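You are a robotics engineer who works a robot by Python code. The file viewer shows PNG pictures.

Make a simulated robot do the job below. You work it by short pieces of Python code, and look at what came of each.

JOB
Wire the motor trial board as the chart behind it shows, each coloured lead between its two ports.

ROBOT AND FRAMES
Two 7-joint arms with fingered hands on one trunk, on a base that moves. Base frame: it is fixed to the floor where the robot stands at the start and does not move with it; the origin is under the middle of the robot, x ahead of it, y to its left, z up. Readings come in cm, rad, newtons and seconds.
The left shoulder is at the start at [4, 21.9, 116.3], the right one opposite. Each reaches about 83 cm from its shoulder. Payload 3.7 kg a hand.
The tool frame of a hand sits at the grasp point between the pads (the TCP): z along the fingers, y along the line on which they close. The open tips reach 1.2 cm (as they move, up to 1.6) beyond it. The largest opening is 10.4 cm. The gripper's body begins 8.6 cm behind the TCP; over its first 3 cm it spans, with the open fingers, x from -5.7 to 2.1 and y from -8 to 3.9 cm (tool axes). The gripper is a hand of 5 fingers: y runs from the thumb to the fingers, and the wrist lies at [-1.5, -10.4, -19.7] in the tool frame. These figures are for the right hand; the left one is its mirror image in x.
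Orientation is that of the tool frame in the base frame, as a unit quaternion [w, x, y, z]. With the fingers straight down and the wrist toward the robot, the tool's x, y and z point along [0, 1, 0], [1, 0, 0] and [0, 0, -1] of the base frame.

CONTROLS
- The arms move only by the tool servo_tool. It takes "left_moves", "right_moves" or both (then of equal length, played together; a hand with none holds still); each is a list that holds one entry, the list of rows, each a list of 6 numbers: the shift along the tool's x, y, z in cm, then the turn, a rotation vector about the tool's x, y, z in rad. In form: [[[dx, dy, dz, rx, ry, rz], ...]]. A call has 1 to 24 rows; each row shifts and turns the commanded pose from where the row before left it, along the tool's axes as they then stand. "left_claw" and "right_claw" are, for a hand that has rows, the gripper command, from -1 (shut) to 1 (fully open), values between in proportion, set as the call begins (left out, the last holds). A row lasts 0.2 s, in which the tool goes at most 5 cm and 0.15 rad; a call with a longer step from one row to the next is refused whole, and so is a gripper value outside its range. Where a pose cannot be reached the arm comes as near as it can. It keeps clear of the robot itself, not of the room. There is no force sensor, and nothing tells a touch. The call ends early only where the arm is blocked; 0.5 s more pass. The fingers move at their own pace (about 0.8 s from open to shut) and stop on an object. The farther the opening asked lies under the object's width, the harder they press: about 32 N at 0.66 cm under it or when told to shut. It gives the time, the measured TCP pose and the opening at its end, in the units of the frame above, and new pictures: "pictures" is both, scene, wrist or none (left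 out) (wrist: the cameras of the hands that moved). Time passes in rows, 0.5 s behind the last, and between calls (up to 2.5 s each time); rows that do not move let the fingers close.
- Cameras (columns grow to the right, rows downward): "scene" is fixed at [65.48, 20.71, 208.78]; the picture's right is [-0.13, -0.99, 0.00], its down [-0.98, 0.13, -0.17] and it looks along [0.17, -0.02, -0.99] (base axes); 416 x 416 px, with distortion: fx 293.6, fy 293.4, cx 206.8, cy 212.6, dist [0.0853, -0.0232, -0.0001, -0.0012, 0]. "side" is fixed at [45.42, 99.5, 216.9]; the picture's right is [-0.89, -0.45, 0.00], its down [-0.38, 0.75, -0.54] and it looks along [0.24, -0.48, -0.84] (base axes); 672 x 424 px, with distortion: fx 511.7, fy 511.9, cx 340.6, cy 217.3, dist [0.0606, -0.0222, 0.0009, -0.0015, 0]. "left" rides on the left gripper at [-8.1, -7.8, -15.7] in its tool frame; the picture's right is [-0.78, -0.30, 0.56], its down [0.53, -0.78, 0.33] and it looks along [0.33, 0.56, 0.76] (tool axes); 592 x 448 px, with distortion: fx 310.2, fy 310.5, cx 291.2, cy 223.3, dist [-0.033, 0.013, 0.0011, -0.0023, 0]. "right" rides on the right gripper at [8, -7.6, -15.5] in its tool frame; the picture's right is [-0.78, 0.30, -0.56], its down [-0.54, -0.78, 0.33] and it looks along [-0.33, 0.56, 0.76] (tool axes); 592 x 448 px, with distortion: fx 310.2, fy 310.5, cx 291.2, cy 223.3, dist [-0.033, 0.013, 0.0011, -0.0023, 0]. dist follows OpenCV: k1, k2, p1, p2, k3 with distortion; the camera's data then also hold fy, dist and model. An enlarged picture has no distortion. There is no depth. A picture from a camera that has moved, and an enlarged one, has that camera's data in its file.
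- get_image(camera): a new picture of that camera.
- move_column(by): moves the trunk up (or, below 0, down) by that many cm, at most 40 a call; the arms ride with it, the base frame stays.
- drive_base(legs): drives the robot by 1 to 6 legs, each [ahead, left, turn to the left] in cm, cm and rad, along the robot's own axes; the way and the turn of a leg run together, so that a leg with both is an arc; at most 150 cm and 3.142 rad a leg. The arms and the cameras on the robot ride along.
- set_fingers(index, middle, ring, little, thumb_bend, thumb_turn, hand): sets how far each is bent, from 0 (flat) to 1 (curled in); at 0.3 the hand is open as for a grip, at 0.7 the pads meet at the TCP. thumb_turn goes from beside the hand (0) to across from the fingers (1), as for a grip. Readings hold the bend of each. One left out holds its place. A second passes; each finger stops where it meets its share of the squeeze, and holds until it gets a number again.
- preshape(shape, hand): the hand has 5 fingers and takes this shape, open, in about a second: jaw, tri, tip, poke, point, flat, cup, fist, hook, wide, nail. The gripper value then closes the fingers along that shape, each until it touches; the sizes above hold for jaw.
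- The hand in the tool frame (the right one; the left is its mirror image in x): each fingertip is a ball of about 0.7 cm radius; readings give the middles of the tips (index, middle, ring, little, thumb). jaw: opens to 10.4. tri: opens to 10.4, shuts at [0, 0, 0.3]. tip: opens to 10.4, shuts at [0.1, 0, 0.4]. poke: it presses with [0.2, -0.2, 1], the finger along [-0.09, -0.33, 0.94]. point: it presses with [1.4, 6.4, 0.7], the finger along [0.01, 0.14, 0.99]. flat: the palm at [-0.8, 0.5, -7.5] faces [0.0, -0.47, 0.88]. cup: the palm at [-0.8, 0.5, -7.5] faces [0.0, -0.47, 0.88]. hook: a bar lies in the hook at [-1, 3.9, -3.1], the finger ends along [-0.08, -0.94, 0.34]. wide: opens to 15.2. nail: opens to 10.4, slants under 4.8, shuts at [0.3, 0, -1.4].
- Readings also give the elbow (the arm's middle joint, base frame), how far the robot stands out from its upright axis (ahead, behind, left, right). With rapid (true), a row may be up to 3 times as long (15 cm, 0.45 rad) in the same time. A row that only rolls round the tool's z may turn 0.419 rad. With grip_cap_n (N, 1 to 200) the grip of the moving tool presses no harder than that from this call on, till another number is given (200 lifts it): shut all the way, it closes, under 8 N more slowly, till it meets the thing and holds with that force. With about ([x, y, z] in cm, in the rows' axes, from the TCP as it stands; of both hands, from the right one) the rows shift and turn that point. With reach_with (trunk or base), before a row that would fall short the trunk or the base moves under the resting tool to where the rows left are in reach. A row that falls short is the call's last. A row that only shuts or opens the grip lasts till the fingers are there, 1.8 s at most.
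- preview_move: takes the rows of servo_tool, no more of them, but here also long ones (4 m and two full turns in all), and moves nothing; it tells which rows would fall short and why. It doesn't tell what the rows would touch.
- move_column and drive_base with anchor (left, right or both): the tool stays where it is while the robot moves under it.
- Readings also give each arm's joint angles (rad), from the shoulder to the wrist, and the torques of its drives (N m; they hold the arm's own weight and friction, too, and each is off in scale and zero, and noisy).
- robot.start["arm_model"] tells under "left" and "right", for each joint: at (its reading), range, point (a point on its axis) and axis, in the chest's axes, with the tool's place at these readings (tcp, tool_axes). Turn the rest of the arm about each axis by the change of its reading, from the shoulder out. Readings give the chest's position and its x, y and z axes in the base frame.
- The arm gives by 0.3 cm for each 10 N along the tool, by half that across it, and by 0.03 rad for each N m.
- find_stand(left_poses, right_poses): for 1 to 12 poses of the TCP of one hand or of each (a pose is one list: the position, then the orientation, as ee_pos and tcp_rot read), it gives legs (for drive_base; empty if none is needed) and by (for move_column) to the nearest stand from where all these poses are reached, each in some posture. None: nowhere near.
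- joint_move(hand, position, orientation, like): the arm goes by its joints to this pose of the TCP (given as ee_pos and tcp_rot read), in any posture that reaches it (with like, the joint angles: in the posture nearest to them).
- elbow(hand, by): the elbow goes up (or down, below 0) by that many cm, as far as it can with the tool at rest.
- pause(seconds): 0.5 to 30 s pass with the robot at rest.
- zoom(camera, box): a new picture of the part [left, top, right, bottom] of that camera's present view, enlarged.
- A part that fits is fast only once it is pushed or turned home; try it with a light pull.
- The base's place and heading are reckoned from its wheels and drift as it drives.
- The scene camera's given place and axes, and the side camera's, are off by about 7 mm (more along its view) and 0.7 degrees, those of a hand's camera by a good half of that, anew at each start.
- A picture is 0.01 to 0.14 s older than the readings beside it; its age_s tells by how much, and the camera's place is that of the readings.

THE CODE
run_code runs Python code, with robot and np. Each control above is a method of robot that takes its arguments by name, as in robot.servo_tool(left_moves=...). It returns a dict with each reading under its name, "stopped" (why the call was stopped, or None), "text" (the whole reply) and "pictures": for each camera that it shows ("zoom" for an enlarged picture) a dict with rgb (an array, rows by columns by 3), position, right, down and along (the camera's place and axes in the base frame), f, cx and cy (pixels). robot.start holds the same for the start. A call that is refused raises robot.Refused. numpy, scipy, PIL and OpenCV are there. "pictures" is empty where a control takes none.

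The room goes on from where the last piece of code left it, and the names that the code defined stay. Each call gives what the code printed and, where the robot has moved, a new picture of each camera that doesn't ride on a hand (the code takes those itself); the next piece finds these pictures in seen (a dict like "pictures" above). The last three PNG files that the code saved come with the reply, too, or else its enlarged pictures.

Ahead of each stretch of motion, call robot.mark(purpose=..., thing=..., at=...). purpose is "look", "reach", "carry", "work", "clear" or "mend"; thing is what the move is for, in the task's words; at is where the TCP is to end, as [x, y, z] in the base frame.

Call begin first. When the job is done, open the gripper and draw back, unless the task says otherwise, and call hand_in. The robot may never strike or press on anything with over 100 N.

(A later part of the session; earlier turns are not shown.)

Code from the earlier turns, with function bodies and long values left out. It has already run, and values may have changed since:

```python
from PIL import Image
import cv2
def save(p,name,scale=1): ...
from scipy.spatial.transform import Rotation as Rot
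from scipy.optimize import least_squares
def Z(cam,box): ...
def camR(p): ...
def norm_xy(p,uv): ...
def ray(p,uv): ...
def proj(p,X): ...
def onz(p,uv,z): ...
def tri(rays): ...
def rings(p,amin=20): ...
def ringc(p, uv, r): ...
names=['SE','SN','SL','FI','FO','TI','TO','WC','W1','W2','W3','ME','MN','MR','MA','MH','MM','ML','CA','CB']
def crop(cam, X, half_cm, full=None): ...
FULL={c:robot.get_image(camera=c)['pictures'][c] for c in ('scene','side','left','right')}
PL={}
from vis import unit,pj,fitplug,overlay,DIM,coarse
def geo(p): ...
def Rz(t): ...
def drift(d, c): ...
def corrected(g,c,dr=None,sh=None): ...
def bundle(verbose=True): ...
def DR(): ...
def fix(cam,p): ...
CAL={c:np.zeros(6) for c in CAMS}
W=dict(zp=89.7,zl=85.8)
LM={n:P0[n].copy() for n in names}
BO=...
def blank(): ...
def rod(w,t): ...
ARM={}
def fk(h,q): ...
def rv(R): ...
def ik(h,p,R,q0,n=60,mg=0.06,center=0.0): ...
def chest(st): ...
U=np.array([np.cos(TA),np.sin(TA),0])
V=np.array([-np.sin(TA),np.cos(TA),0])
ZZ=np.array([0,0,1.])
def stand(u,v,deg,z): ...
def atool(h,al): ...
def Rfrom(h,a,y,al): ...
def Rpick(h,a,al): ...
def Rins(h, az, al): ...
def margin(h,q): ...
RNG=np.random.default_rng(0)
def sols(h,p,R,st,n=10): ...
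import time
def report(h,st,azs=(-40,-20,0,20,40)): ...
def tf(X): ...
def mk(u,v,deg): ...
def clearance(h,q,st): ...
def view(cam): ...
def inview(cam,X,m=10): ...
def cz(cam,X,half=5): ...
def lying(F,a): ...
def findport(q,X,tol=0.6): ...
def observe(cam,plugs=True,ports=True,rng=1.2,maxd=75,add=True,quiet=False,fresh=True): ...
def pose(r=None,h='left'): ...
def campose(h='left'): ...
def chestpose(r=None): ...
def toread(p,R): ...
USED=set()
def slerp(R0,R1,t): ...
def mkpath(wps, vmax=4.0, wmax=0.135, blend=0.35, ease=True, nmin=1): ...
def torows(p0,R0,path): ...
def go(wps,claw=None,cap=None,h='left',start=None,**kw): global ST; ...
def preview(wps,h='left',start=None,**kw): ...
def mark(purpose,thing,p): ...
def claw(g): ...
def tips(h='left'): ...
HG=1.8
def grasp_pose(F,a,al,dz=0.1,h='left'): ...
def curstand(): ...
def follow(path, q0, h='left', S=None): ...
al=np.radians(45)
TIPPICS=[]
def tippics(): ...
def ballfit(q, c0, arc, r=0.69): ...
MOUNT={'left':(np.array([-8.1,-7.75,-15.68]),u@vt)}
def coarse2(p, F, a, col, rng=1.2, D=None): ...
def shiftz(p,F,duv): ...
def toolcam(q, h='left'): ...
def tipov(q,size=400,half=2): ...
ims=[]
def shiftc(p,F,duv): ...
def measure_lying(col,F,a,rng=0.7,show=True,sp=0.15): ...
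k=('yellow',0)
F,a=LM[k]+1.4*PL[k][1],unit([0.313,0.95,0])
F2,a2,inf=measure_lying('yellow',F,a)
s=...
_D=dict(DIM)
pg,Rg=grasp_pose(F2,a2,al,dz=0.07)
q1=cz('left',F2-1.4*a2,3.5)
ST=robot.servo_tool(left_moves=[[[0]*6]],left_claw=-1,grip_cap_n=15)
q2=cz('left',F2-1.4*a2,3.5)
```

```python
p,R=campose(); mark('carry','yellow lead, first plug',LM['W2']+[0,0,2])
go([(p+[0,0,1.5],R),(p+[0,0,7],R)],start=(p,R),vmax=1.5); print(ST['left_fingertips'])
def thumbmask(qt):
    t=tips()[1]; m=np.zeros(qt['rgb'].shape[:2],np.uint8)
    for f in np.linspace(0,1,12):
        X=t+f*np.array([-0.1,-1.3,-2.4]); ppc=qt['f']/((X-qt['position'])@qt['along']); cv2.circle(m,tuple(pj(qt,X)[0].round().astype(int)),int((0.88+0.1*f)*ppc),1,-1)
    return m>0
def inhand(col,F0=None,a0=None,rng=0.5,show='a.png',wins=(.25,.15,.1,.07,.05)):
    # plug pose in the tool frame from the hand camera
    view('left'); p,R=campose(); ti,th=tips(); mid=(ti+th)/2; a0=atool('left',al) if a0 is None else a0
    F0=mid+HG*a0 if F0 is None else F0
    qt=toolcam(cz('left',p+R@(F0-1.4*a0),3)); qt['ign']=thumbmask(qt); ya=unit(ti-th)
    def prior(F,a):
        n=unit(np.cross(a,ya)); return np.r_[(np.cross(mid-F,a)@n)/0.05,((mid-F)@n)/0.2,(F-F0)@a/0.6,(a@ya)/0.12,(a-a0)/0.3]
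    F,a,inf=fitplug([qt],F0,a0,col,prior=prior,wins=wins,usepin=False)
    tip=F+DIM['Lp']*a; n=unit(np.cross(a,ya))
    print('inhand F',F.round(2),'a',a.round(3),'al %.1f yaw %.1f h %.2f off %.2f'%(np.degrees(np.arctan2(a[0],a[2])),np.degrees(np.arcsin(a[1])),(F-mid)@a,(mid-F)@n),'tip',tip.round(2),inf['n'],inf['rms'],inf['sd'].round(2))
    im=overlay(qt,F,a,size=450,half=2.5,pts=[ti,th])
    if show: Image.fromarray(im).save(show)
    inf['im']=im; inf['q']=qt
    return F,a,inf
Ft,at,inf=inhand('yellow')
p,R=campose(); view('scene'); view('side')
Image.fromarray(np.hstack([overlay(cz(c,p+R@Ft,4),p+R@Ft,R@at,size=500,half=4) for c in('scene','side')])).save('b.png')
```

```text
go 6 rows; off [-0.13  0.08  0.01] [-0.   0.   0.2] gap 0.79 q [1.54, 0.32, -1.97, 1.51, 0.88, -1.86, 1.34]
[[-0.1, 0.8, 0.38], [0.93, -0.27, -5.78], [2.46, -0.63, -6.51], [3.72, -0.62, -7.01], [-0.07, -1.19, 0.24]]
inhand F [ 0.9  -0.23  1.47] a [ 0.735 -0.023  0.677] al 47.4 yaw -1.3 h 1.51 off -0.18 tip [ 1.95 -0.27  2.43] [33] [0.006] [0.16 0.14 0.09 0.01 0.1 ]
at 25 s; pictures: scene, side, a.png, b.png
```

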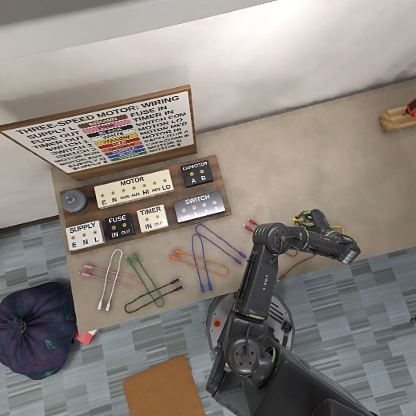

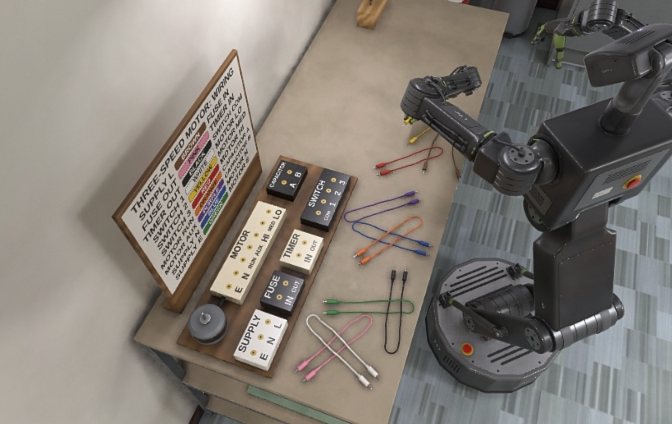

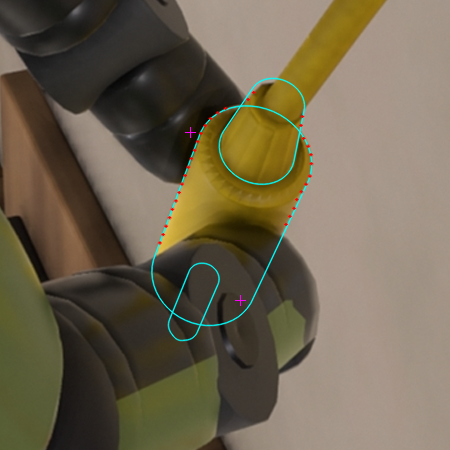

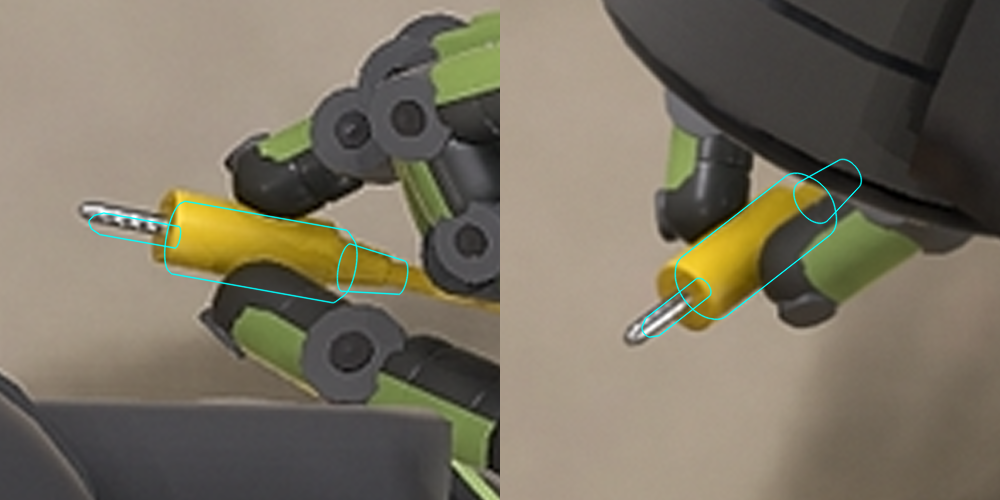

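```python
s=open('vis.py').read()
s=s.replace("def fitplug(pics,F,a,col,prior=None,","def fitplug(pics,F,a,col,prior=None,st=None,")
s=s.replace("    for p in pics: p['R']=camR(p)\n","    for p in pics: p['R']=camR(p)\n    T=np.zeros(3); nd=len(dims)\n")
s=s.replace("S=samples(p,F,a,D,max(1.5,0.1*ppc))","S=samples(p,F+T*p.get('far',0),a,D,max(1.5,0.07*ppc))")
s=s.replace("e=((spts(p,F2,a2,D2,S)-E)*N).sum(1)/s;","e=((spts(p,F2+(T+x[5+nd:])*p.get('far',0),a2,D2,S)-E)*N).sum(1)/s;")
s=s.replace("            r.append(x*0.3)\n","            r.append(x*0.3); r.append((T+x[5+nd:])/(st or 1))\n")
s=s.replace("np.zeros(5+len(dims)),method='lm',max_nfev=60,diff_step=None); F,a,D=un(o.x)","np.zeros(8+nd),method='lm',max_nfev=150); F,a,D=un(o.x); T=T+o.x[5+nd:]")
s=s.replace("spts(d[0],F,a,D,d[1])","spts(d[0],F+T*d[0].get('far',0),a,D,d[1])").replace("D=D,dat=dat)","D=D,dat=dat,T=T)")
s=s.replace("wt*np.sign(e)*c*np.sqrt(np.log1p((e/c)**2))*0.6","wt*np.sign(e)*c*np.sqrt(np.log1p((e/c)**2))*0.5")
open('vis.py','w').write(s); _D=dict(DIM); exec(s); DIM.update(_D)
open('hand.py','w').write('''
def capmask(q,caps):
    m=np.zeros(q['rgb'].shape[:2],np.uint8)
    for A,B,r in caps:
        for f in np.linspace(0,1,10):
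            X=A+f*(B-A); ppc=q['f']/((X-q['position'])@q['along']); cv2.circle(m,tuple(pj(q,X)[0].round().astype(int)),int(r*ppc),1,-1)
    return m>0
def intool(q,p,R):
    o=dict(q); Rc=R.T@q['R']; o.update(position=R.T@(q['position']-p),R=Rc,right=Rc[:,0],down=Rc[:,1],along=Rc[:,2],far=1); return o
def inhand(col,prev=None,show='a.png',far=('scene','side'),st=0.1,tool=None,fresh=True,loose=1.0,size=380,h='left'):
    # plug pose in the tool frame
    if fresh: view('left')
    p,R=tool or campose(); ti,th=tips(); mid=(ti+th)/2+[0,0.1,0]; a0=atool('left',al); F0=mid+HG*a0+0.1*np.array([-a0[2],0,a0[0]])
    if prev is not None: F0,a0=prev[:2]
    qt=toolcam(cz('left',p+R@(F0-1.4*a0),3)); thc=(th,th+[-0.1,-1.3,-2.4],0.92); inc=(ti,ti+[0,1.1,-2.0],0.85)
    qt['ign']=capmask(qt,[thc]); pics=[qt]; ya=np.array([0,1.,0])
    for c in far:
        if c=='right' and not inview(c,p+R@F0): continue
        q=intool(cz(c,p+R@(F0-1.4*a0),4),p,R)
        # only the finger on the camera's side hides the plug
        dy=unit(q['position'])[1]; q['ign']=capmask(q,([thc] if dy<0.35 else [])+([inc] if dy>-0.35 else []))
        if h=='left' and c=='right': q['sg']=0.7
        m=colmask(q['rgb'],col); H=hulls(q,F0,a0,DIM); T=np.zeros(m.shape,np.uint8); cv2.fillConvexPoly(T,H['body'][0].round().astype(np.int32),1)
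        if (m&(T>0)&~q['ign']).sum()>0.22*T.sum(): pics.append(q)
    def prior(F,a):
        n=unit(np.cross(a,ya)); r=[(np.cross(mid-F,a)@n)/0.07]
        if prev is None: return np.r_[r,((mid-F)@n)/0.25,(F-F0)@a/0.35,a[1]/0.1,(a-a0)/0.2]
        return np.r_[r[0]*0.5,((F-1.8*a)-(F0-1.8*a0))/(0.05*loose),(a-a0)/(0.06*loose)]
    F,a,inf=fitplug(pics,F0,a0,col,prior=prior,st=st,wins=(.3,.22,.15,.1,.07,.06),usepin=False)
    tip=F+DIM['Lp']*a; n=unit(np.cross(a,ya))
    print('inhand al %.1f yaw %.1f h %.2f off %.2f y %.2f'%(np.degrees(np.arctan2(a[0],a[2])),np.degrees(np.arcsin(a[1])),(F-mid)@a,(mid-F)@n,np.cross(mid-F,a)@n),'tip',tip.round(2),'T',(R@inf['T']).round(2),[q['cam'] for q in pics],inf['n'],inf['rms'],inf['sd'][:5].round(2))
    inf['im']=np.hstack([overlay(q,F+inf['T']*q.get('far',0),a,size=size,half=3 if q.get('far') else 2.5) for q in pics]); inf['pics']=pics
    if show: Image.fromarray(inf['im']).save(show)
    return F,a,inf
''')
exec(open('hand.py').read())
IH=inhand('yellow')
```

```text
inhand al 46.5 yaw 0.3 h 1.72 off -0.29 y 0.03 tip [ 2.   -0.05  2.68] T [ 0.    0.   -0.08] ['left', 'scene', 'side'] [47, 47, 60] [0.004, 0.008, 0.011] [0.06 0.05 0.07 0.01 0.02]
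at 25 s; pictures: a.png
```

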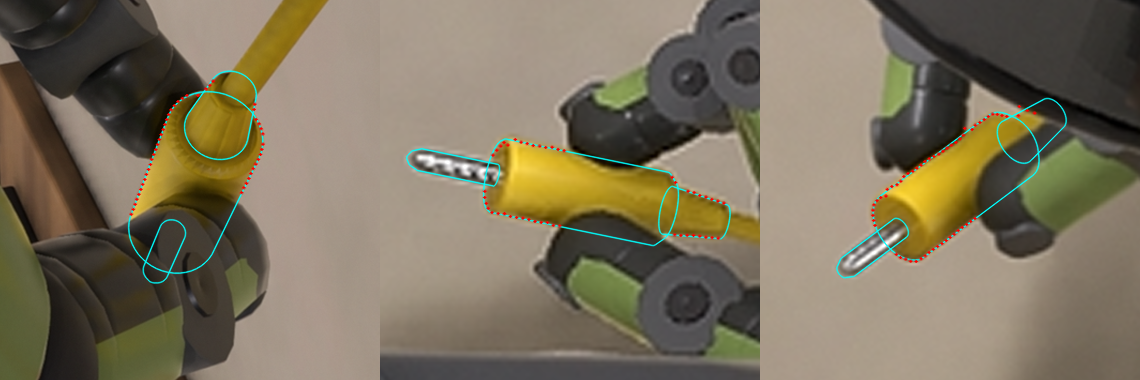

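```python
open('hand.py','a').write('''
def ins_pose(port,IH,az,hgt,h='left'):
    # pin tip hgt above the port, plug upright, fingers leaning toward heading az (deg from the board's forward axis)
    F,a=IH[:2]; R=Rins(h,np.radians(az),np.arctan2(abs(a[0]),a[2])); b=R@a; w=np.cross(b,-ZZ)
    R=Rot.from_rotvec(w/max(np.linalg.norm(w),1e-9)*np.arccos(np.clip(-b[2],-1,1))).as_matrix()@R
    X=LM[port] if isinstance(port,str) else port
    return X+[0,0,hgt]-R@(F+DIM['Lp']*a),R
HANDPTS=np.array([[0,0,.4,.8],[-8.6,-8.5,-17,2.6],[4.2,2.5,-4.2,1],[4.6,2,-8,1.3],[4.5,-4,-12,1.6],[-1.2,3.5,-7,1.3],[-1,-4,-6,1.8],[1.5,-10.4,-19.7,6],[0,3,-2.5,1],[1,2.5,-2.5,1.1]])
def handclear(path,skip=0):
    c=[]
    for p,R in path:
        X=p+HANDPTS[skip:,:3]@R.T; u=X@U; v=X@V; r=HANDPTS[skip:,3]; zt=W['zl']-0.6
        d=np.minimum(np.hypot(np.maximum(0,55-u),X[:,2]-zt),np.sqrt(np.maximum(0,87-u)**2+np.maximum(0,-0.5-v)**2+np.maximum(0,X[:,2]-W['zp'])**2))
        d=np.minimum(d,116-u)
        for n in names:
            if n in USED: d=np.minimum(d,np.linalg.norm(X-np.c_[np.tile(LM[n][:2],(len(X),1)),np.clip(X[:,2],W['zp'],W['zp']+3.2)],axis=1)-0.6)
        c.append((d-r).min())
    return np.array(c)
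''')
exec(open('hand.py').read())
p0,R0=campose()
for az in (-45,-30,-15,0,15):
    p1,R1=ins_pose('W2',IH,az,3); pm=(p0+p1)/2; pm[2]=101
    wp=[(pm,slerp(R0,R1,0.55)),(p1+[0,0,2],R1),(p1,R1)]; path=mkpath([(p0,R0)]+wp)
    qs,e=follow(path,ST['left_joint angles']); r=preview(wp+[ins_pose('W2',IH,az,-1.4)])
    print(az,len(path),np.degrees(np.linalg.norm(rv(R0.T@R1))).round(),round(e,3),qs[-1].round(2),min(margin('left',q) for q in qs).round(2),handclear(path).min().round(1),r['text'].split('\n')[0][:300])
blank()
```

```text
-45 16 111.0 0.0 [ 1.42  1.83 -1.97  2.16  0.15 -1.05  2.87] 0.13 5.1 every row is in reach
-30 17 119.0 0.0 [ 1.88  1.72 -2.36  2.17  0.24 -1.42  2.97] 0.03 5.1 left hand would fall short: row 18 (row 18: joint 3, 7 at its end (1 is at the shoulder); short by 2.2 cm and 0.0 rad; another posture of the arm reaches the last pose; with reach_with the robot looks for a place from which the rows are in reach)
-15 18 127.0 0.0 [-0.2   1.28 -0.11  2.11  0.23 -1.79  2.92] 0.03 5.2 left hand would fall short: row 17 (row 17: joint 7 at its end (1 is at the shoulder); short by 0.7 cm and 0.035 rad; another posture of the arm reaches the last pose; with reach_with the robot looks for a place from which the rows are in reach)
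0 20 137.0 0.09 [ 0.11  1.19 -0.33  1.99  0.25 -1.98  2.97] 0.03 5.2 left hand would fall short: row 15, 16, 17, 19 (row 15: joint 6, 7 at its end (1 is at the shoulder); short by 1.6 cm and 0.105 rad; another posture of the arm reaches the last pose; with reach_with the robot looks for a place from which the rows are in reach)
15 21 146.0 0.265 [ 0.14  1.08 -0.26  1.85  0.2  -1.98  2.97] 0.03 5.2 left hand would fall short: row 14, 15, 16, 17, 18, 19, 20, 21, 22 (row 14: joint 6, 7 at its end (1 is at the shoulder); short by 2.0 cm and 0.14 rad; another posture of the arm reaches the last pose; with reach_with the robot looks for a place from which the rows are in reach)
at 25 s; pictures: scene, side, z.png
```

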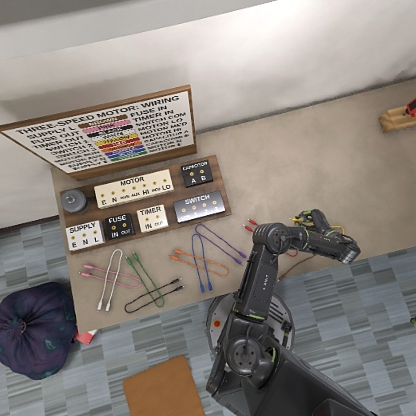

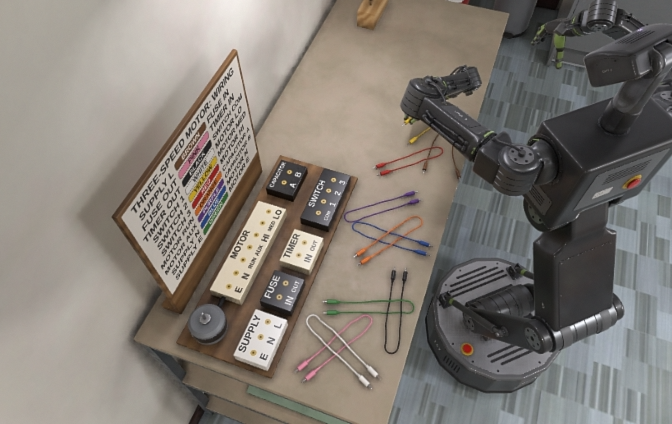

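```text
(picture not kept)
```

```python
open('plan.py','w').write('''
def allsols(p,R,h='left',n=70,S=None):
    S=S or curstand(); Rc,tc=chest(S); pc=Rc.T@(p-tc); Rr=Rc.T@R; m=ARM[h]; out=[]
    if np.linalg.norm(pc+Rr@(m['R'].T@(m['P'][5]-m['tcp']))-m['P'][1])>60.8: return out
    for i in range(n):
        q0=np.r_[RNG.uniform([-0.7,-0.3,-2.3,0.5],[2.3,2,2.3,2]),RNG.uniform(m['lo'][4:],m['hi'][4:])*0.85]
        q,e=ik(h,pc,Rr,q0,n=30,mg=0.08)
        if e<2e-3 and all(np.abs(q-o).max()>0.12 for o in out) and clearance(h,q,S)>0.5: out.append(q)
    return out
def jpath(q0,q1,h='left',n=16,S=None):
    Rc,tc=chest(S or curstand()); out=[]
    for t in np.linspace(0,1,n):
        x,R,_,_=fk(h,q0+(q1-q0)*t); out.append((Rc@x+tc,Rc@R))
    return out
def jcost(q0,q1,h='left',anchor=None,S=None,ends=()):
    S=S or curstand(); P=jpath(q0,q1,h,S=S); X=np.array([p for p,R in P]); L=np.linalg.norm(np.diff(X,axis=0),axis=1).sum()
    rot=sum(np.linalg.norm(rv(a[1].T@b[1])) for a,b in zip(P,P[1:])); hc=handclear(P); ac=min(clearance(h,q0+(q1-q0)*t,S) for t in(.25,.5,.75))
    d=unit(X[-1]-X[0]); dev=np.linalg.norm(np.cross(X-X[0],d),axis=1).max(); sink=min(X[0,2],X[-1,2])-X[:,2].min()
    mg=margin(h,q1); ee=0
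    if ends:
        qs,ee=follow(ends,q1,h,S); mg=min(mg,min(margin(h,q) for q in qs))
    far=np.linalg.norm(X-anchor,axis=1) if anchor is not None else np.zeros(2); over=max(0,far.max()-max(far[0],far[-1],36))
    c=L/25+rot*0.8+np.abs(q1-q0).max()*0.5+np.abs(q1-q0).sum()*0.08+6*max(0,0.3-mg)+2*max(0,min(3,hc[0],hc[-1])-hc.min())+max(0,1-ac)+max(0,dev-15)+2*max(0,sink-3)+over*0.4+100*ee+0.5*max(0,0.5-q1[3])*4
    return c,dict(L=round(L),rot=round(np.degrees(rot)),dev=round(dev,1),sink=round(sink,1),hc=round(hc.min(),1),ac=round(ac,1),mg=round(mg,2),over=round(over,1),top=round(X[:,2].max()))
def jplan(targets,q0=None,h='left',anchor=None,k=3,S=None,n=70):
    # targets: list of (label,(p,R),[later poses])
    q0=np.array(ST[h+'_joint angles'] if q0 is None else q0); out=[]
    for lab,(p,R),ends in targets:
        for q in allsols(p,R,h,S=S,n=n): out.append(jcost(q0,q,h,anchor,S,ends)+(lab,q,(p,R)))
    out.sort(key=lambda o:o[0]); seen_={}
    for o in out:
        if o[2] not in seen_ and len(seen_)<k: seen_[o[2]]=1; print(round(o[0],2),o[2],o[3].round(2).tolist(),{a:float(b) for a,b in o[1].items()})
    return out
def jgo(o,h='left'):
    global ST
    pos,quat=toread(*o[4]); ST=robot.joint_move(hand=h,position=pos,orientation=quat,like=[float(x) for x in o[3]])
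    if ST['stopped']: print('STOPPED',ST['stopped'])
    print('jgo off',(pose(h=h)[0]-o[4][0]).round(2),'q',np.round(ST[h+'_joint angles'],2).tolist(),'gap',ST[h+'_finger_gap'],'t',ST['clock'])
''')
exec(open('plan.py').read())
t=time.time()
O=jplan([(az,ins_pose('W2',IH,az,5),[ins_pose('W2',IH,az,z) for z in(2,-1.4)]) for az in(-75,-60,-45,-30,-15,0,15)],anchor=LM['yellow',1],k=7); print(time.time()-t); blank()
```

```text
5.25 -75 [1.95, 2.13, -2.15, 1.96, 0.87, -0.49, 1.56] {'L': 42.0, 'rot': 100.0, 'dev': 8.2, 'sink': 0.2, 'hc': 4.1, 'ac': 15.1, 'mg': 0.15, 'over': 0.0, 'top': 99.0}
6.03 -45 [1.92, 1.96, -2.26, 2.19, 0.23, -1.11, 2.57] {'L': 43.0, 'rot': 111.0, 'dev': 8.9, 'sink': 0.0, 'hc': 6.4, 'ac': 14.8, 'mg': 0.05, 'over': 0.0, 'top': 99.0}
6.14 -60 [2.1, 2.16, -2.26, 2.11, 0.44, -0.8, 2.03] {'L': 45.0, 'rot': 104.0, 'dev': 9.8, 'sink': 0.0, 'hc': 7.1, 'ac': 15.2, 'mg': 0.05, 'over': 0.1, 'top': 99.0}
7.18 -15 [0.08, 0.28, 0.46, 2.14, -0.53, -1.65, 1.75] {'L': 78.0, 'rot': 165.0, 'dev': 8.9, 'sink': 1.5, 'hc': 5.8, 'ac': 4.3, 'mg': 0.35, 'over': 0.0, 'top': 101.0}
7.66 0 [0.2, 0.27, 0.35, 2.02, -0.77, -1.82, 1.92] {'L': 74.0, 'rot': 168.0, 'dev': 10.6, 'sink': 0.7, 'hc': 6.6, 'ac': 5.8, 'mg': 0.19, 'over': 0.0, 'top': 102.0}
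7.67 -30 [0.03, 0.21, 0.66, 2.2, -0.27, -1.46, 1.45] {'L': 87.0, 'rot': 168.0, 'dev': 10.8, 'sink': 1.6, 'hc': 5.7, 'ac': 3.6, 'mg': 0.31, 'over': 0.0, 'top': 104.0}
8.41 15 [1.85, 1.17, -2.32, 1.84, 1.01, -1.91, -2.66] {'L': 41.0, 'rot': 221.0, 'dev': 7.2, 'sink': 0.0, 'hc': 7.0, 'ac': 12.9, 'mg': 0.1, 'over': 0.0, 'top': 103.0}
2.3479790687561035
at 25 s; pictures: z.png
```

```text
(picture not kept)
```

```python
az=-60; p0,R0=campose(); p1,R1=ins_pose('W2',IH,az,3); pm=(p0+p1)/2; pm[2]=99.5
wp=[(pm,slerp(R0,R1,0.55)),(p1+[0,0,1.5],R1),(p1,R1)]
r=preview(wp+[ins_pose('W2',IH,az,-1.4)]); print(r['text'].split('\n')[0])
if r['text'].startswith('every'):
    go(wp,start=(p0,R0)); print(ST['left_fingertips'])
    observe('left',rng=0.8); bundle()
    IH2=inhand('yellow',prev=IH,fresh=False); save(FULL['left'],'b.png',1.5)
```

```text
every row is in reach
go 15 rows; off [0.05 0.19 0.11] [-0.   0.1 -0.2] gap 0.79 q [1.63, 1.99, -2.09, 2.08, 0.2, -0.67, 2.52]
[[-0.1, 0.8, 0.38], [0.93, -0.27, -5.78], [2.47, -0.44, -6.62], [3.64, -0.49, -7.06], [-0.07, -1.19, 0.24]]
left [('TO', [-0.08, 0.06]), ('W3', [0.01, 0.1]), ('MR', [-0.15, 0.05]), ('MA', [-0.14, 0.07]), ('MH', [-0.12, 0.09]), ('MM', [-0.1, 0.1]), ('ML', [-0.09, 0.11]), ('CA', [-0.03, 0.14]), ('CB', [-0.01, 0.14])]
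scene [-0.385 -0.44   1.122  0.051 -0.142  0.177] sd [0.155 0.199 0.249 0.089 0.066 0.119] rms 0.009
side [ 0.425  0.007 -0.066  0.042 -0.007 -0.065] sd [0.218 0.157 0.333 0.048 0.079 0.105] rms 0.01
left [ 0.083 -0.19  -0.525 -0.256 -0.125  0.454] sd [0.038 0.044 0.095 0.077 0.082 0.094] rms 0.012
right [-0.396  0.069 -0.68   0.018 -0.282  0.216] sd [0.176 0.158 0.149 0.166 0.167 0.151] rms 0.017
{'zp': np.float64(90.43756739874966), 'zl': np.float64(86.45235645472663)} [0.076 0.076] stand [0.377 0.138 0.007] [0.126 0.143 0.002]
inhand al 49.4 yaw -1.1 h 1.70 off -0.34 y 0.05 tip [ 2.06 -0.11  2.6 ] T [ 0.09  0.01 -0.07] ['left', 'scene', 'side'] [39, 15, 24] [0.012, 0.028, 0.015] [0.05 0.07 0.05 0.01 0.03]
at 30 s; pictures: scene, side, a.png, b.png
```

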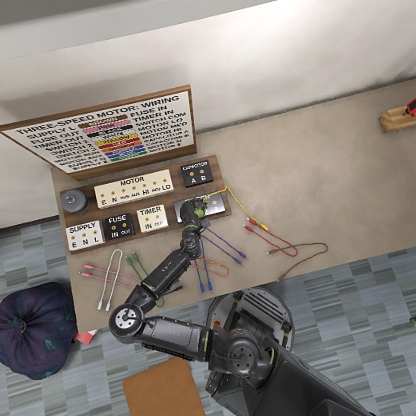

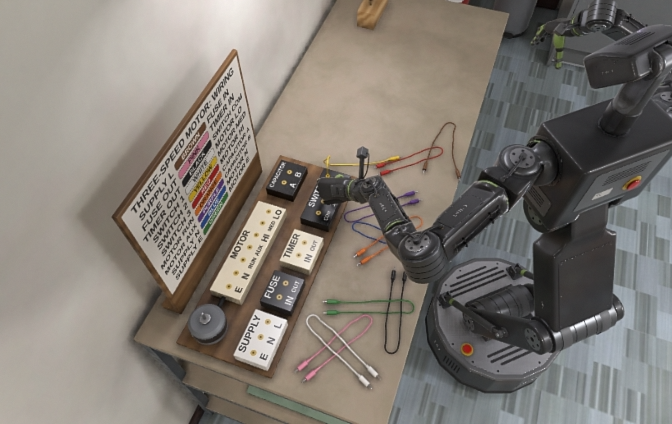

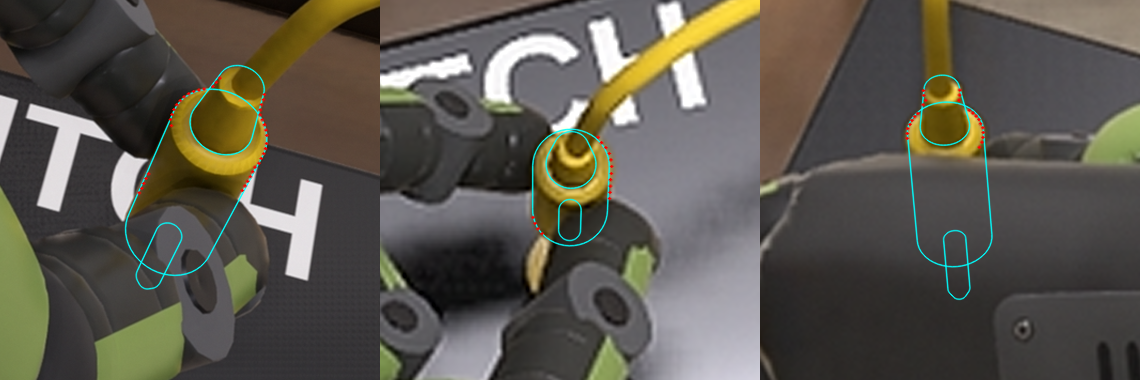

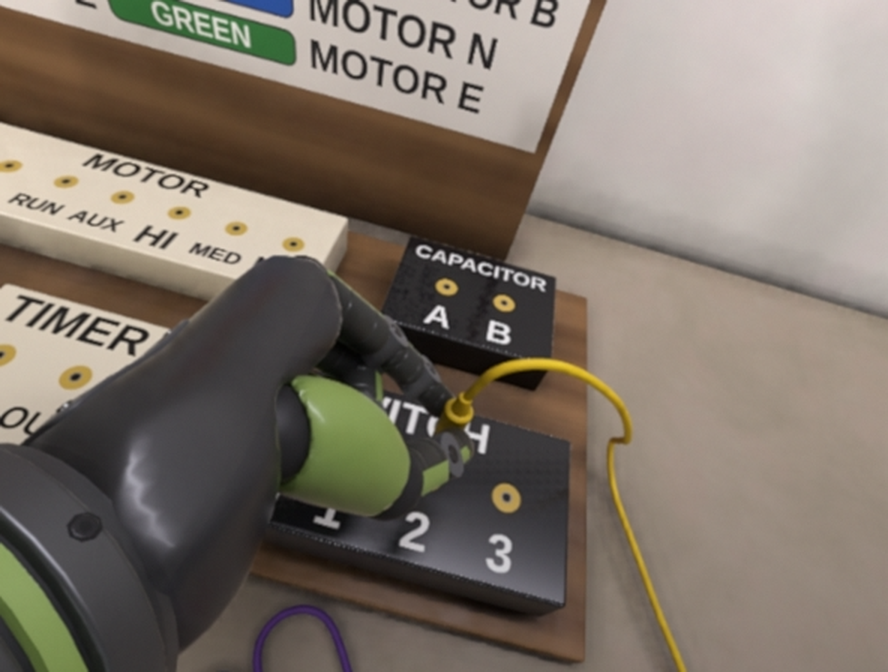

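```python
def gam(q,g=0.6): o=dict(q); o['rgb']=(255*(q['rgb']/255.)**g).astype(np.uint8); return o
def plain(q,X,size=500,half=2,g=0.6):
    ppc=q['f']/((X-q['position'])@camR(q)[:,2]); c=pj(q,X)[0]; s=size/(2*half*ppc)
    M=np.array([[s,0,size/2-s*c[0]],[0,s,size/2-s*c[1]]]); return cv2.warpAffine(gam(q,g)['rgb'],M,(size,size),flags=cv2.INTER_CUBIC)
ims=[]
for I in (IH,IH2):
    q=I[2]['pics'][0]; c=IH[0]-2.3*IH[1]; ims.append(np.vstack([plain(q,c,520,1.5),overlay(gam(q),I[0],I[1],520,1.5,ctr=c)]))
Image.fromarray(np.hstack(ims)).save('a.png')
save(Z('scene',[215,180,305,265]),'b.png',1.6)
```

```text
at 30 s; pictures: a.png, b.png
```

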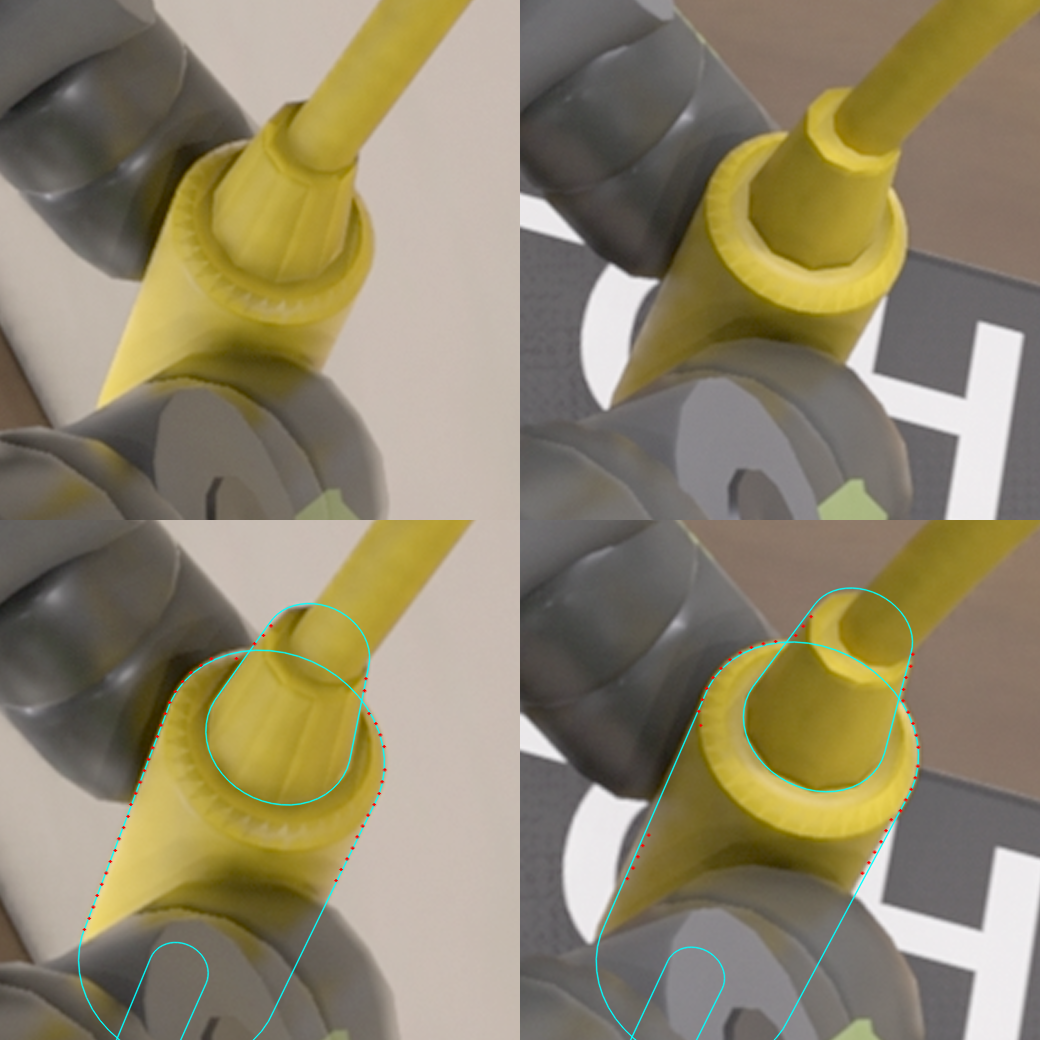

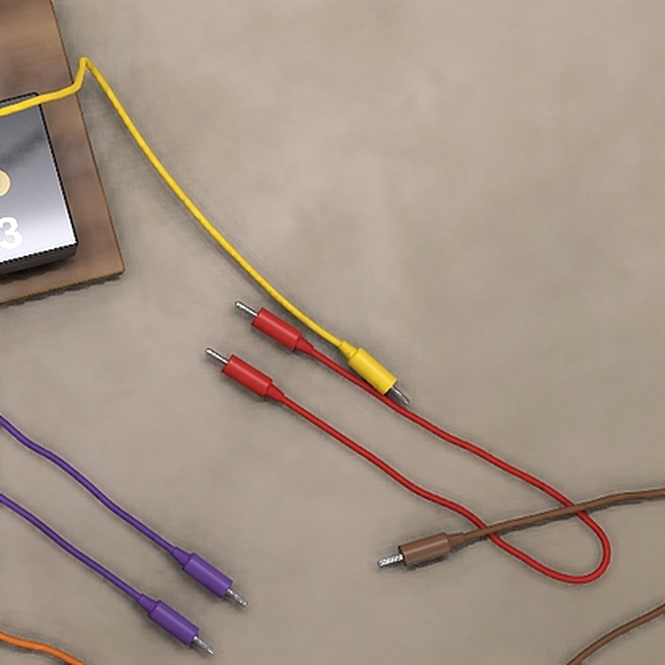

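```python
s=open('vis.py').read()
s=s.replace("""            acc=(acc+l)%step
    return S""","""            acc=(acc+l)%step
    if p.get('rims') and unit(F-p['position'])@a>0.7:
        n,m=frame(p,F,a); P=parts(D); sg=np.sign(m@(p['position']-F))
        for k,i,r in (('body',2,D['rb']),('boot',0,D['r1']),('boot',1,D['r2'])):
            s0=P[k][i][0]; nn=max(4,int(np.pi*r/0.07*0.8))
            for t in sg*np.linspace(0.35,np.pi-0.35,nn):
                q,q2,c=pj(p,[F+s0*a+r*(np.cos(x)*n+np.sin(x)*m) for x in (t,t+0.02)]+[F+s0*a]); e=unit(q2-q); v=np.array([e[1],-e[0]])
                S.append((k,(i,t),(i,t),0.,q,v*np.sign(v@(q-c)),'rim'))
    return S""")
s=s.replace("""    if 'sm' not in p: p['sm']=cv2.GaussianBlur(p['rgb'].astype(np.float32),(0,0),max(0.7,p.get('blur',0.7)))""","""    if 'sm' not in p: p['sm']=cv2.GaussianBlur(p['rgb'].astype(np.float32),(0,0),max(0.7,p.get('blur',0.7)))
    isrim=np.array([len(s)>6 for s in S])""")
s=s.replace("G[:,1:-1]=np.linalg.norm(pr[:,2:]-pr[:,:-2],axis=2)","pg=255*(np.maximum(pr,0)/255)**0.7; G[:,1:-1]=np.linalg.norm(pg[:,2:]-pg[:,:-2],axis=2)")
s=s.replace("    loc=(G>=","    ok=np.where(isrim[:,None],(ins|np.roll(M,-k,1))&(np.abs(t)<=min(w,5))[None],ok)\n    loc=(G>=")
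s=s.replace("def search(p,S,col,w,thr=4)","def search(p,S,col,w,thr=2.5)")
s=s.replace("'yellow':(dh(49)<10)&(s>.55)&(v>80)","'yellow':(dh(48)<11)&(s>.55)&(v>35)").replace("(dh(358)<12)&(s>.5)&(v>50)","(dh(358)<12)&(s>.5)&(v>28)").replace("(dh(22)<10)&(s>.6)&(v>90)","(dh(22)<10)&(s>.62)&(v>40)").replace("(s>.33)&(v>30)","(s>.33)&(v>18)").replace("(s>.45)&(v>40)","(s>.45)&(v>22)").replace("(s>.35)&(v>40)","(s>.35)&(v>22)").replace("(s<.65)&(v>85)","(s<.68)&(v>50)")
s=s.replace("S=samples(p,F+T*p.get('far',0),a,D,max(1.5,0.07*ppc))","S=samples(p,F+T*p.get('far',0),a,D,max(1.5,0.07*ppc))\n            if wc>0.12: S=[s for s in S if len(s)==6]")
open('vis.py','w').write(s); _D=dict(DIM); exec(s); DIM.update(_D)
DIM['Lc']=0.8
ims=[]
for I in (IH,IH2):
    q=I[2]['pics'][0]; q['rims']=1; F0,a0=I[:2]
    F,a,inf=fitplug([q],F0,a0,'yellow',prior=lambda F,a:np.r_[(F-IH[0]-1.8*(a-IH[1]))@unit(F0-q['position'])/0.02,(a-IH[1])/(0.005 if I is IH else 0.1)],wins=(.15,.1,.07,.05,.05),usepin=False,dims=('rb','r1','r2','Lc','ch'))
    print(F,a,F+1.42*a,{k:round(float(v),3) for k,v in inf['D'].items()},inf['n'],inf['rms'],inf['sd'][:10])
    ims.append(overlay(gam(q),F,a,520,1.5,D=inf['D'],ctr=IH[0]-2.3*IH[1]))
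Image.fromarray(np.hstack(ims)).save('a.png')
```

```text
[ 0.998 -0.085  1.699] [0.725 0.004 0.689] [ 2.028 -0.079  2.678] {'rb': 0.588, 'Lb': 2.76, 'Lp': 1.42, 'rp': 0.175, 'r1': 0.48, 'r2': 0.257, 'Lc': 0.92, 'ch': 0.029} [96] [0.005] [0.039 0.038 0.019 0.004 0.005 0.009 0.044 0.022 0.12  0.1  ]
[0.623 0.232 1.723] [ 0.751 -0.006  0.66 ] [1.689 0.223 2.661] {'rb': 0.609, 'Lb': 2.76, 'Lp': 1.42, 'rp': 0.175, 'r1': 0.192, 'r2': 0.057, 'Lc': 1.312, 'ch': 0.902} [74] [0.009] [0.055 0.093 0.05  0.014 0.054 0.01  0.04  0.212 0.914 0.029]
at 30 s; pictures: a.png
```

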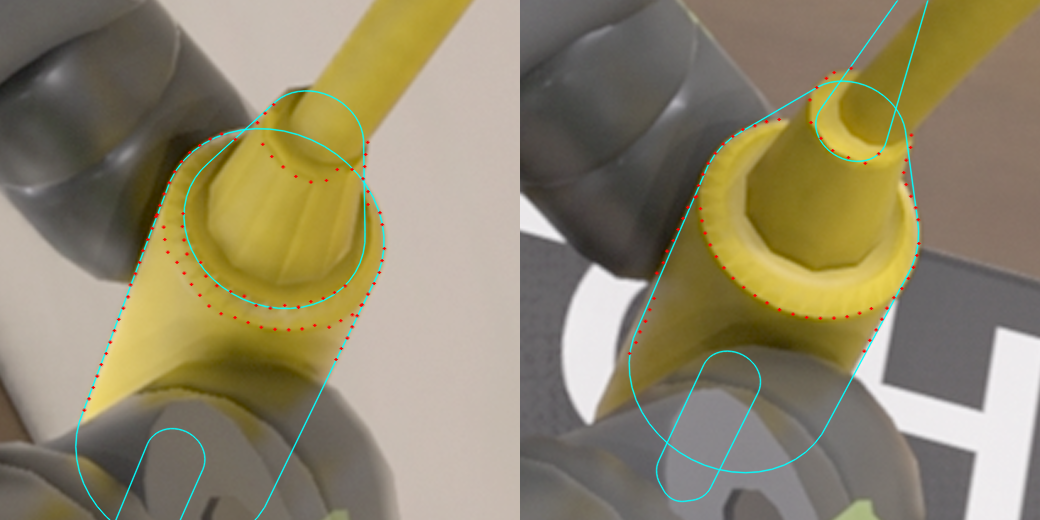

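```python
DIM.update(Lc=0.8,r2=0.26,r1=0.39,ch=0.13,rb=0.589)
ims=[]
for I in (IH,IH2):
    q=I[2]['pics'][0]; q['rims']=1; F0,a0=I[:2]
    for dims in ((),('ch',)):
        F,a,inf=fitplug([q],F0,a0,'yellow',prior=lambda F,a:np.r_[(F-IH[0]-1.8*(a-IH[1]))@unit(F0-q['position'])/0.03,(a-IH[1])/0.1],wins=(.15,.1,.07,.05,.04,.04),usepin=False,dims=dims)
        print(F,a,np.degrees(np.arctan2(a[0],a[2])).round(1),F+1.42*a,round(inf['D']['ch'],3),inf['n'],inf['rms'],inf['sd'][:5])
        if not dims: ims.append(overlay(gam(q),F,a,520,1.5,D=inf['D'],ctr=IH[0]-2.3*IH[1]))
Image.fromarray(np.hstack(ims)).save('a.png')
```

```text
[ 0.964 -0.056  1.699] [0.727 0.001 0.686] 46.7 [ 1.997 -0.054  2.673] 0.13 [90] [0.005] [0.047 0.068 0.037 0.009 0.03 ]
[ 1.046 -0.182  1.64 ] [ 0.754 -0.049  0.655] 49.0 [ 2.117 -0.251  2.57 ] 0.156 [92] [0.009] [0.062 0.091 0.047 0.009 0.04 ]
[ 0.992 -0.062  1.629] [ 0.769 -0.012  0.639] 50.3 [ 2.084 -0.079  2.537] 0.13 [87] [0.006] [0.051 0.068 0.046 0.014 0.031]
[ 0.985 -0.052  1.632] [ 0.768 -0.009  0.641] 50.2 [ 2.075 -0.065  2.542] 0.142 [86] [0.006] [0.066 0.084 0.052 0.015 0.037]
at 30 s; pictures: a.png
```

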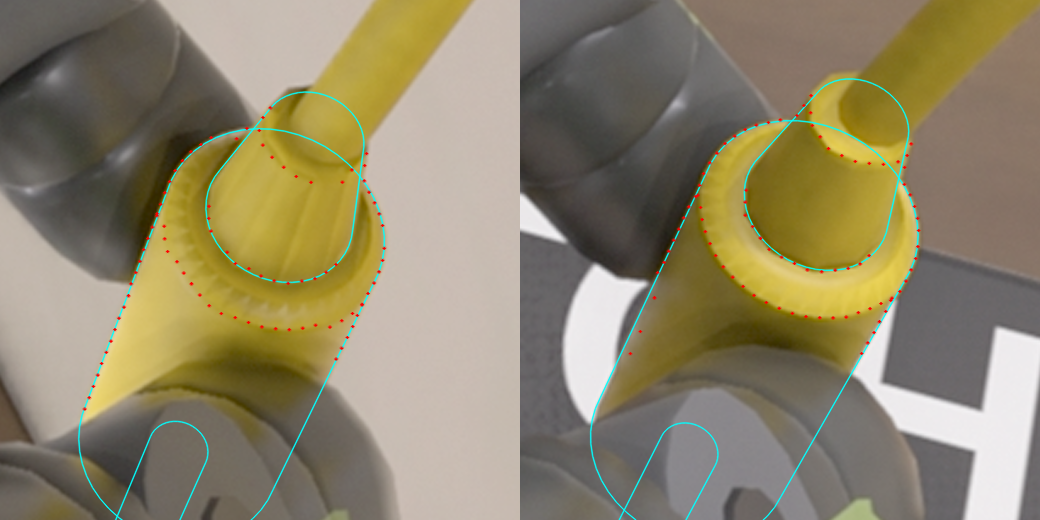

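```python
DIM.update(r2=0.27,ch=0.135)
s=open('hand.py').read().replace("qt['ign']=capmask(qt,[thc]); pics=[qt]","qt['ign']=capmask(qt,[thc]); qt['rims']=1; pics=[qt]").replace("wins=(.3,.22,.15,.1,.07,.06)","wins=(.3,.22,.15,.1,.07,.05,.05)").replace("overlay(q,F+inf","overlay(gam(q,0.7),F+inf")
s+='''
def locate(h='left',quiet=True,plugs=False,keep=True):
    # tool pose in the world from the rings that the hand camera sees now
    n0=len(BO); observe(h,plugs=plugs,rng=0.6,maxd=50,quiet=quiet); ob=BO[n0:]
    if not keep: del BO[n0:]
    p,R=campose(h)
    if not ob: print('locate: no marks'); return p,R
    def res(x):
        r=[x[:3]/0.1,x[3:]/0.002]; Rx=Rot.from_rotvec(x[3:]).as_matrix()
        for o in ob:
            q=corrected(o['g'],CAL[h],DR()); q['position']=p+x[:3]+Rx@(q['position']-p); q['R']=Rx@q['R']; X=LM[o['lm']]
            e=(pj(q,X)[0]-o['uv'])/q['f']*((X-q['position'])@q['R'][:,2])/(o['sg']*1.3); r.append(e/np.sqrt(1+e@e/9))
        return np.concatenate(r)
    o=least_squares(res,np.zeros(6)); sd=np.sqrt(np.diag(np.linalg.inv(o.jac.T@o.jac)))
    print('locate',[x['lm'] if x['lm'] in names else x['lm'][0] for x in ob],'corr',o.x[:3].round(2),'sd',sd[:3].round(2),'res',np.abs(o.fun[6:]).max().round(1))
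    return p+o.x[:3],Rot.from_rotvec(o.x[3:]).as_matrix()@R
def aim(port,IH,T):
    p,R=T; tip=p+R@(IH[0]+DIM['Lp']*IH[1]); e=tip-LM[port]; a=R@IH[1]
    print('aim',port,'tip-port u %.2f v %.2f z %.2f  lean u %.1f v %.1f'%(e@U,e@V,e[2],np.degrees(a@U),np.degrees(a@V))); return e
'''
open('hand.py','w').write(s); exec(s)
T=locate(keep=False); IH2=inhand('yellow',prev=IH,tool=T,fresh=False,far=()); aim('W2',IH2,T)
go([ins_pose('W2',IH2,az,0.5)],start=T,vmax=1.3)
T=locate(); IH3=inhand('yellow',prev=IH2,tool=T,fresh=False,far=()); aim('W2',IH3,T)
p,R=T; ims=[IH3[2]['im']]
for c in('scene','side'): ims.append(overlay(gam(cz(c,LM['W2']+[0,0,2],4),0.7),p+R@IH3[0],R@IH3[1],380,2.5,pts=[LM['W2']]))
Image.fromarray(np.hstack(ims)).save('a.png')
```

```text
locate ['TO', 'W3', 'MR', 'MA', 'MH', 'MM', 'ML', 'CA', 'CB'] corr [-0.01 -0.   -0.  ] sd [0.02 0.02 0.03] res 0.2
inhand al 51.1 yaw -1.1 h 1.67 off -0.31 y 0.04 tip [ 2.12 -0.11  2.49] T [0. 0. 0.] ['left'] [83] [0.005] [0.05 0.06 0.05 0.01 0.03]
aim W2 tip-port u -0.19 v 0.14 z 3.13  lean u -3.6 v 3.3
go 4 rows; off [-0.06  0.15 -0.04] [-0.4  0.1  0. ] gap 0.8 q [1.81, 2.0, -2.35, 2.03, -0.1, -0.62, 2.75]
locate ['TO', 'W3', 'MR', 'MA', 'MH', 'MM', 'ML', 'CA', 'CB'] corr [ 0.04 -0.01 -0.03] sd [0.02 0.01 0.02] res 0.2
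inhand al 50.8 yaw -2.0 h 1.68 off -0.31 y 0.05 tip [ 2.11 -0.16  2.5 ] T [0. 0. 0.] ['left'] [96] [0.005] [0.04 0.05 0.05 0.01 0.02]
aim W2 tip-port u -0.11 v -0.05 z 0.44  lean u -0.8 v -1.0
at 31 s; pictures: scene, side, a.png
```

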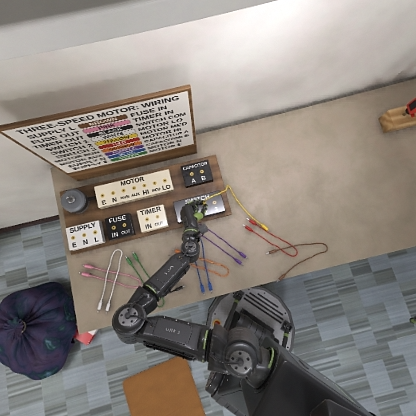

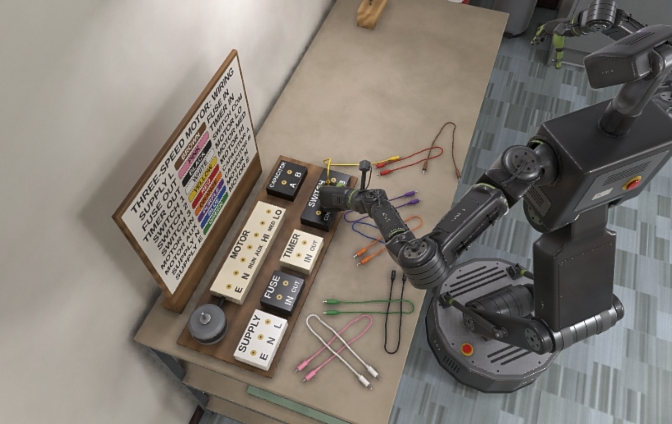

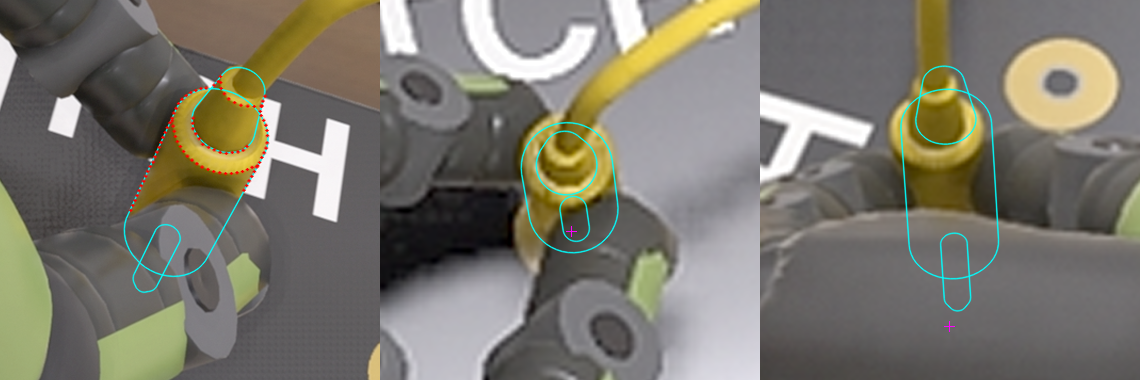

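```python
T0=T; T=locate(keep=False); print('change',(T[0]-T0[0]).round(3))
IH4=inhand('yellow',prev=IH2,tool=T,fresh=False,far=()); aim('W2',IH4,T)
p,R=T; ims=[IH4[2]['im']]
for c in('scene','side'):
    q=cz(c,LM['W2']+[0,0,2],4); ims.append(overlay(gam(q,0.7),p+R@IH4[0],R@IH4[1],380,2.5,pts=[LM['W2'],LM['W3']])); print(c,findport(cz(c,LM['W3'],3),LM['W3'])-LM['W3'])
Image.fromarray(np.hstack(ims)).save('a.png')
```

```text
locate ['TO', 'W3', 'MR', 'MA', 'MH', 'MM', 'ML', 'CA', 'CB'] corr [ 0.04 -0.01 -0.03] sd [0.02 0.01 0.02] res 0.2
change [0. 0. 0.]
inhand al 50.9 yaw -2.1 h 1.68 off -0.31 y 0.04 tip [ 2.11 -0.17  2.49] T [0. 0. 0.] ['left'] [96] [0.005] [0.04 0.05 0.05 0.01 0.02]
aim W2 tip-port u -0.11 v -0.05 z 0.44  lean u -0.8 v -1.0
scene [ 0.007 -0.002  0.   ]
side [ 0.006 -0.006  0.   ]
at 31 s; pictures: a.png
```

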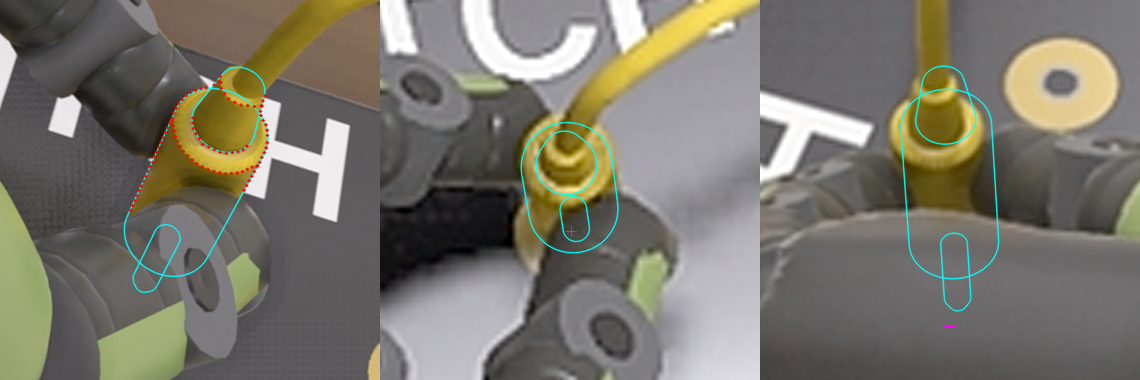

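```python
s=open('hand.py').read()
s=s.replace("q['ign']=capmask(q,([thc] if dy<0.35 else [])+([inc] if dy>-0.35 else []))","""top=unit(F0-q['position'])@a0>0.7; q['ign']=capmask(q,([thc] if dy<0.35 else [])+([inc] if dy>-0.35 else []))
        if top:
            # seen from above, the rear rim and the boot stand over the fingers
            q['rims']=1; q['ign']=~capmask(q,[(F0-2.5*a0,F0-3.5*a0,0.85)])""")
s=s.replace(">0.22*T.sum()",">(0.15 if top else 0.22)*T.sum()")
s=s.replace("return np.r_[r[0]*0.5,((F-1.8*a)-(F0-1.8*a0))/(0.05*loose),(a-a0)/(0.06*loose)]","e=(F-1.8*a)-(F0-1.8*a0); d=unit(F0-qt['position']); return np.r_[r[0]*0.5,(e-(e@d)*d)/(0.05*loose),e@d/(sdep*loose),(a-a0)/(0.06*loose)]").replace("loose=1.0,","loose=1.0,sdep=0.1,")
open('hand.py','w').write(s); exec(s)
IH4=inhand('yellow',prev=IH2,tool=T,fresh=False,st=0.02,sdep=0.3); aim('W2',IH4,T)
```

```text
inhand al 50.3 yaw -1.2 h 1.87 off -0.41 y 0.16 tip [ 2.18 -0.01  2.72] T [ 0.01 -0.    0.  ] ['left', 'scene', 'side'] [96, 75, 77] [0.006, 0.018, 0.013] [0.04 0.05 0.04 0.01 0.02]
aim W2 tip-port u 0.09 v -0.09 z 0.26  lean u 0.1 v -1.0
at 31 s; pictures: a.png
```

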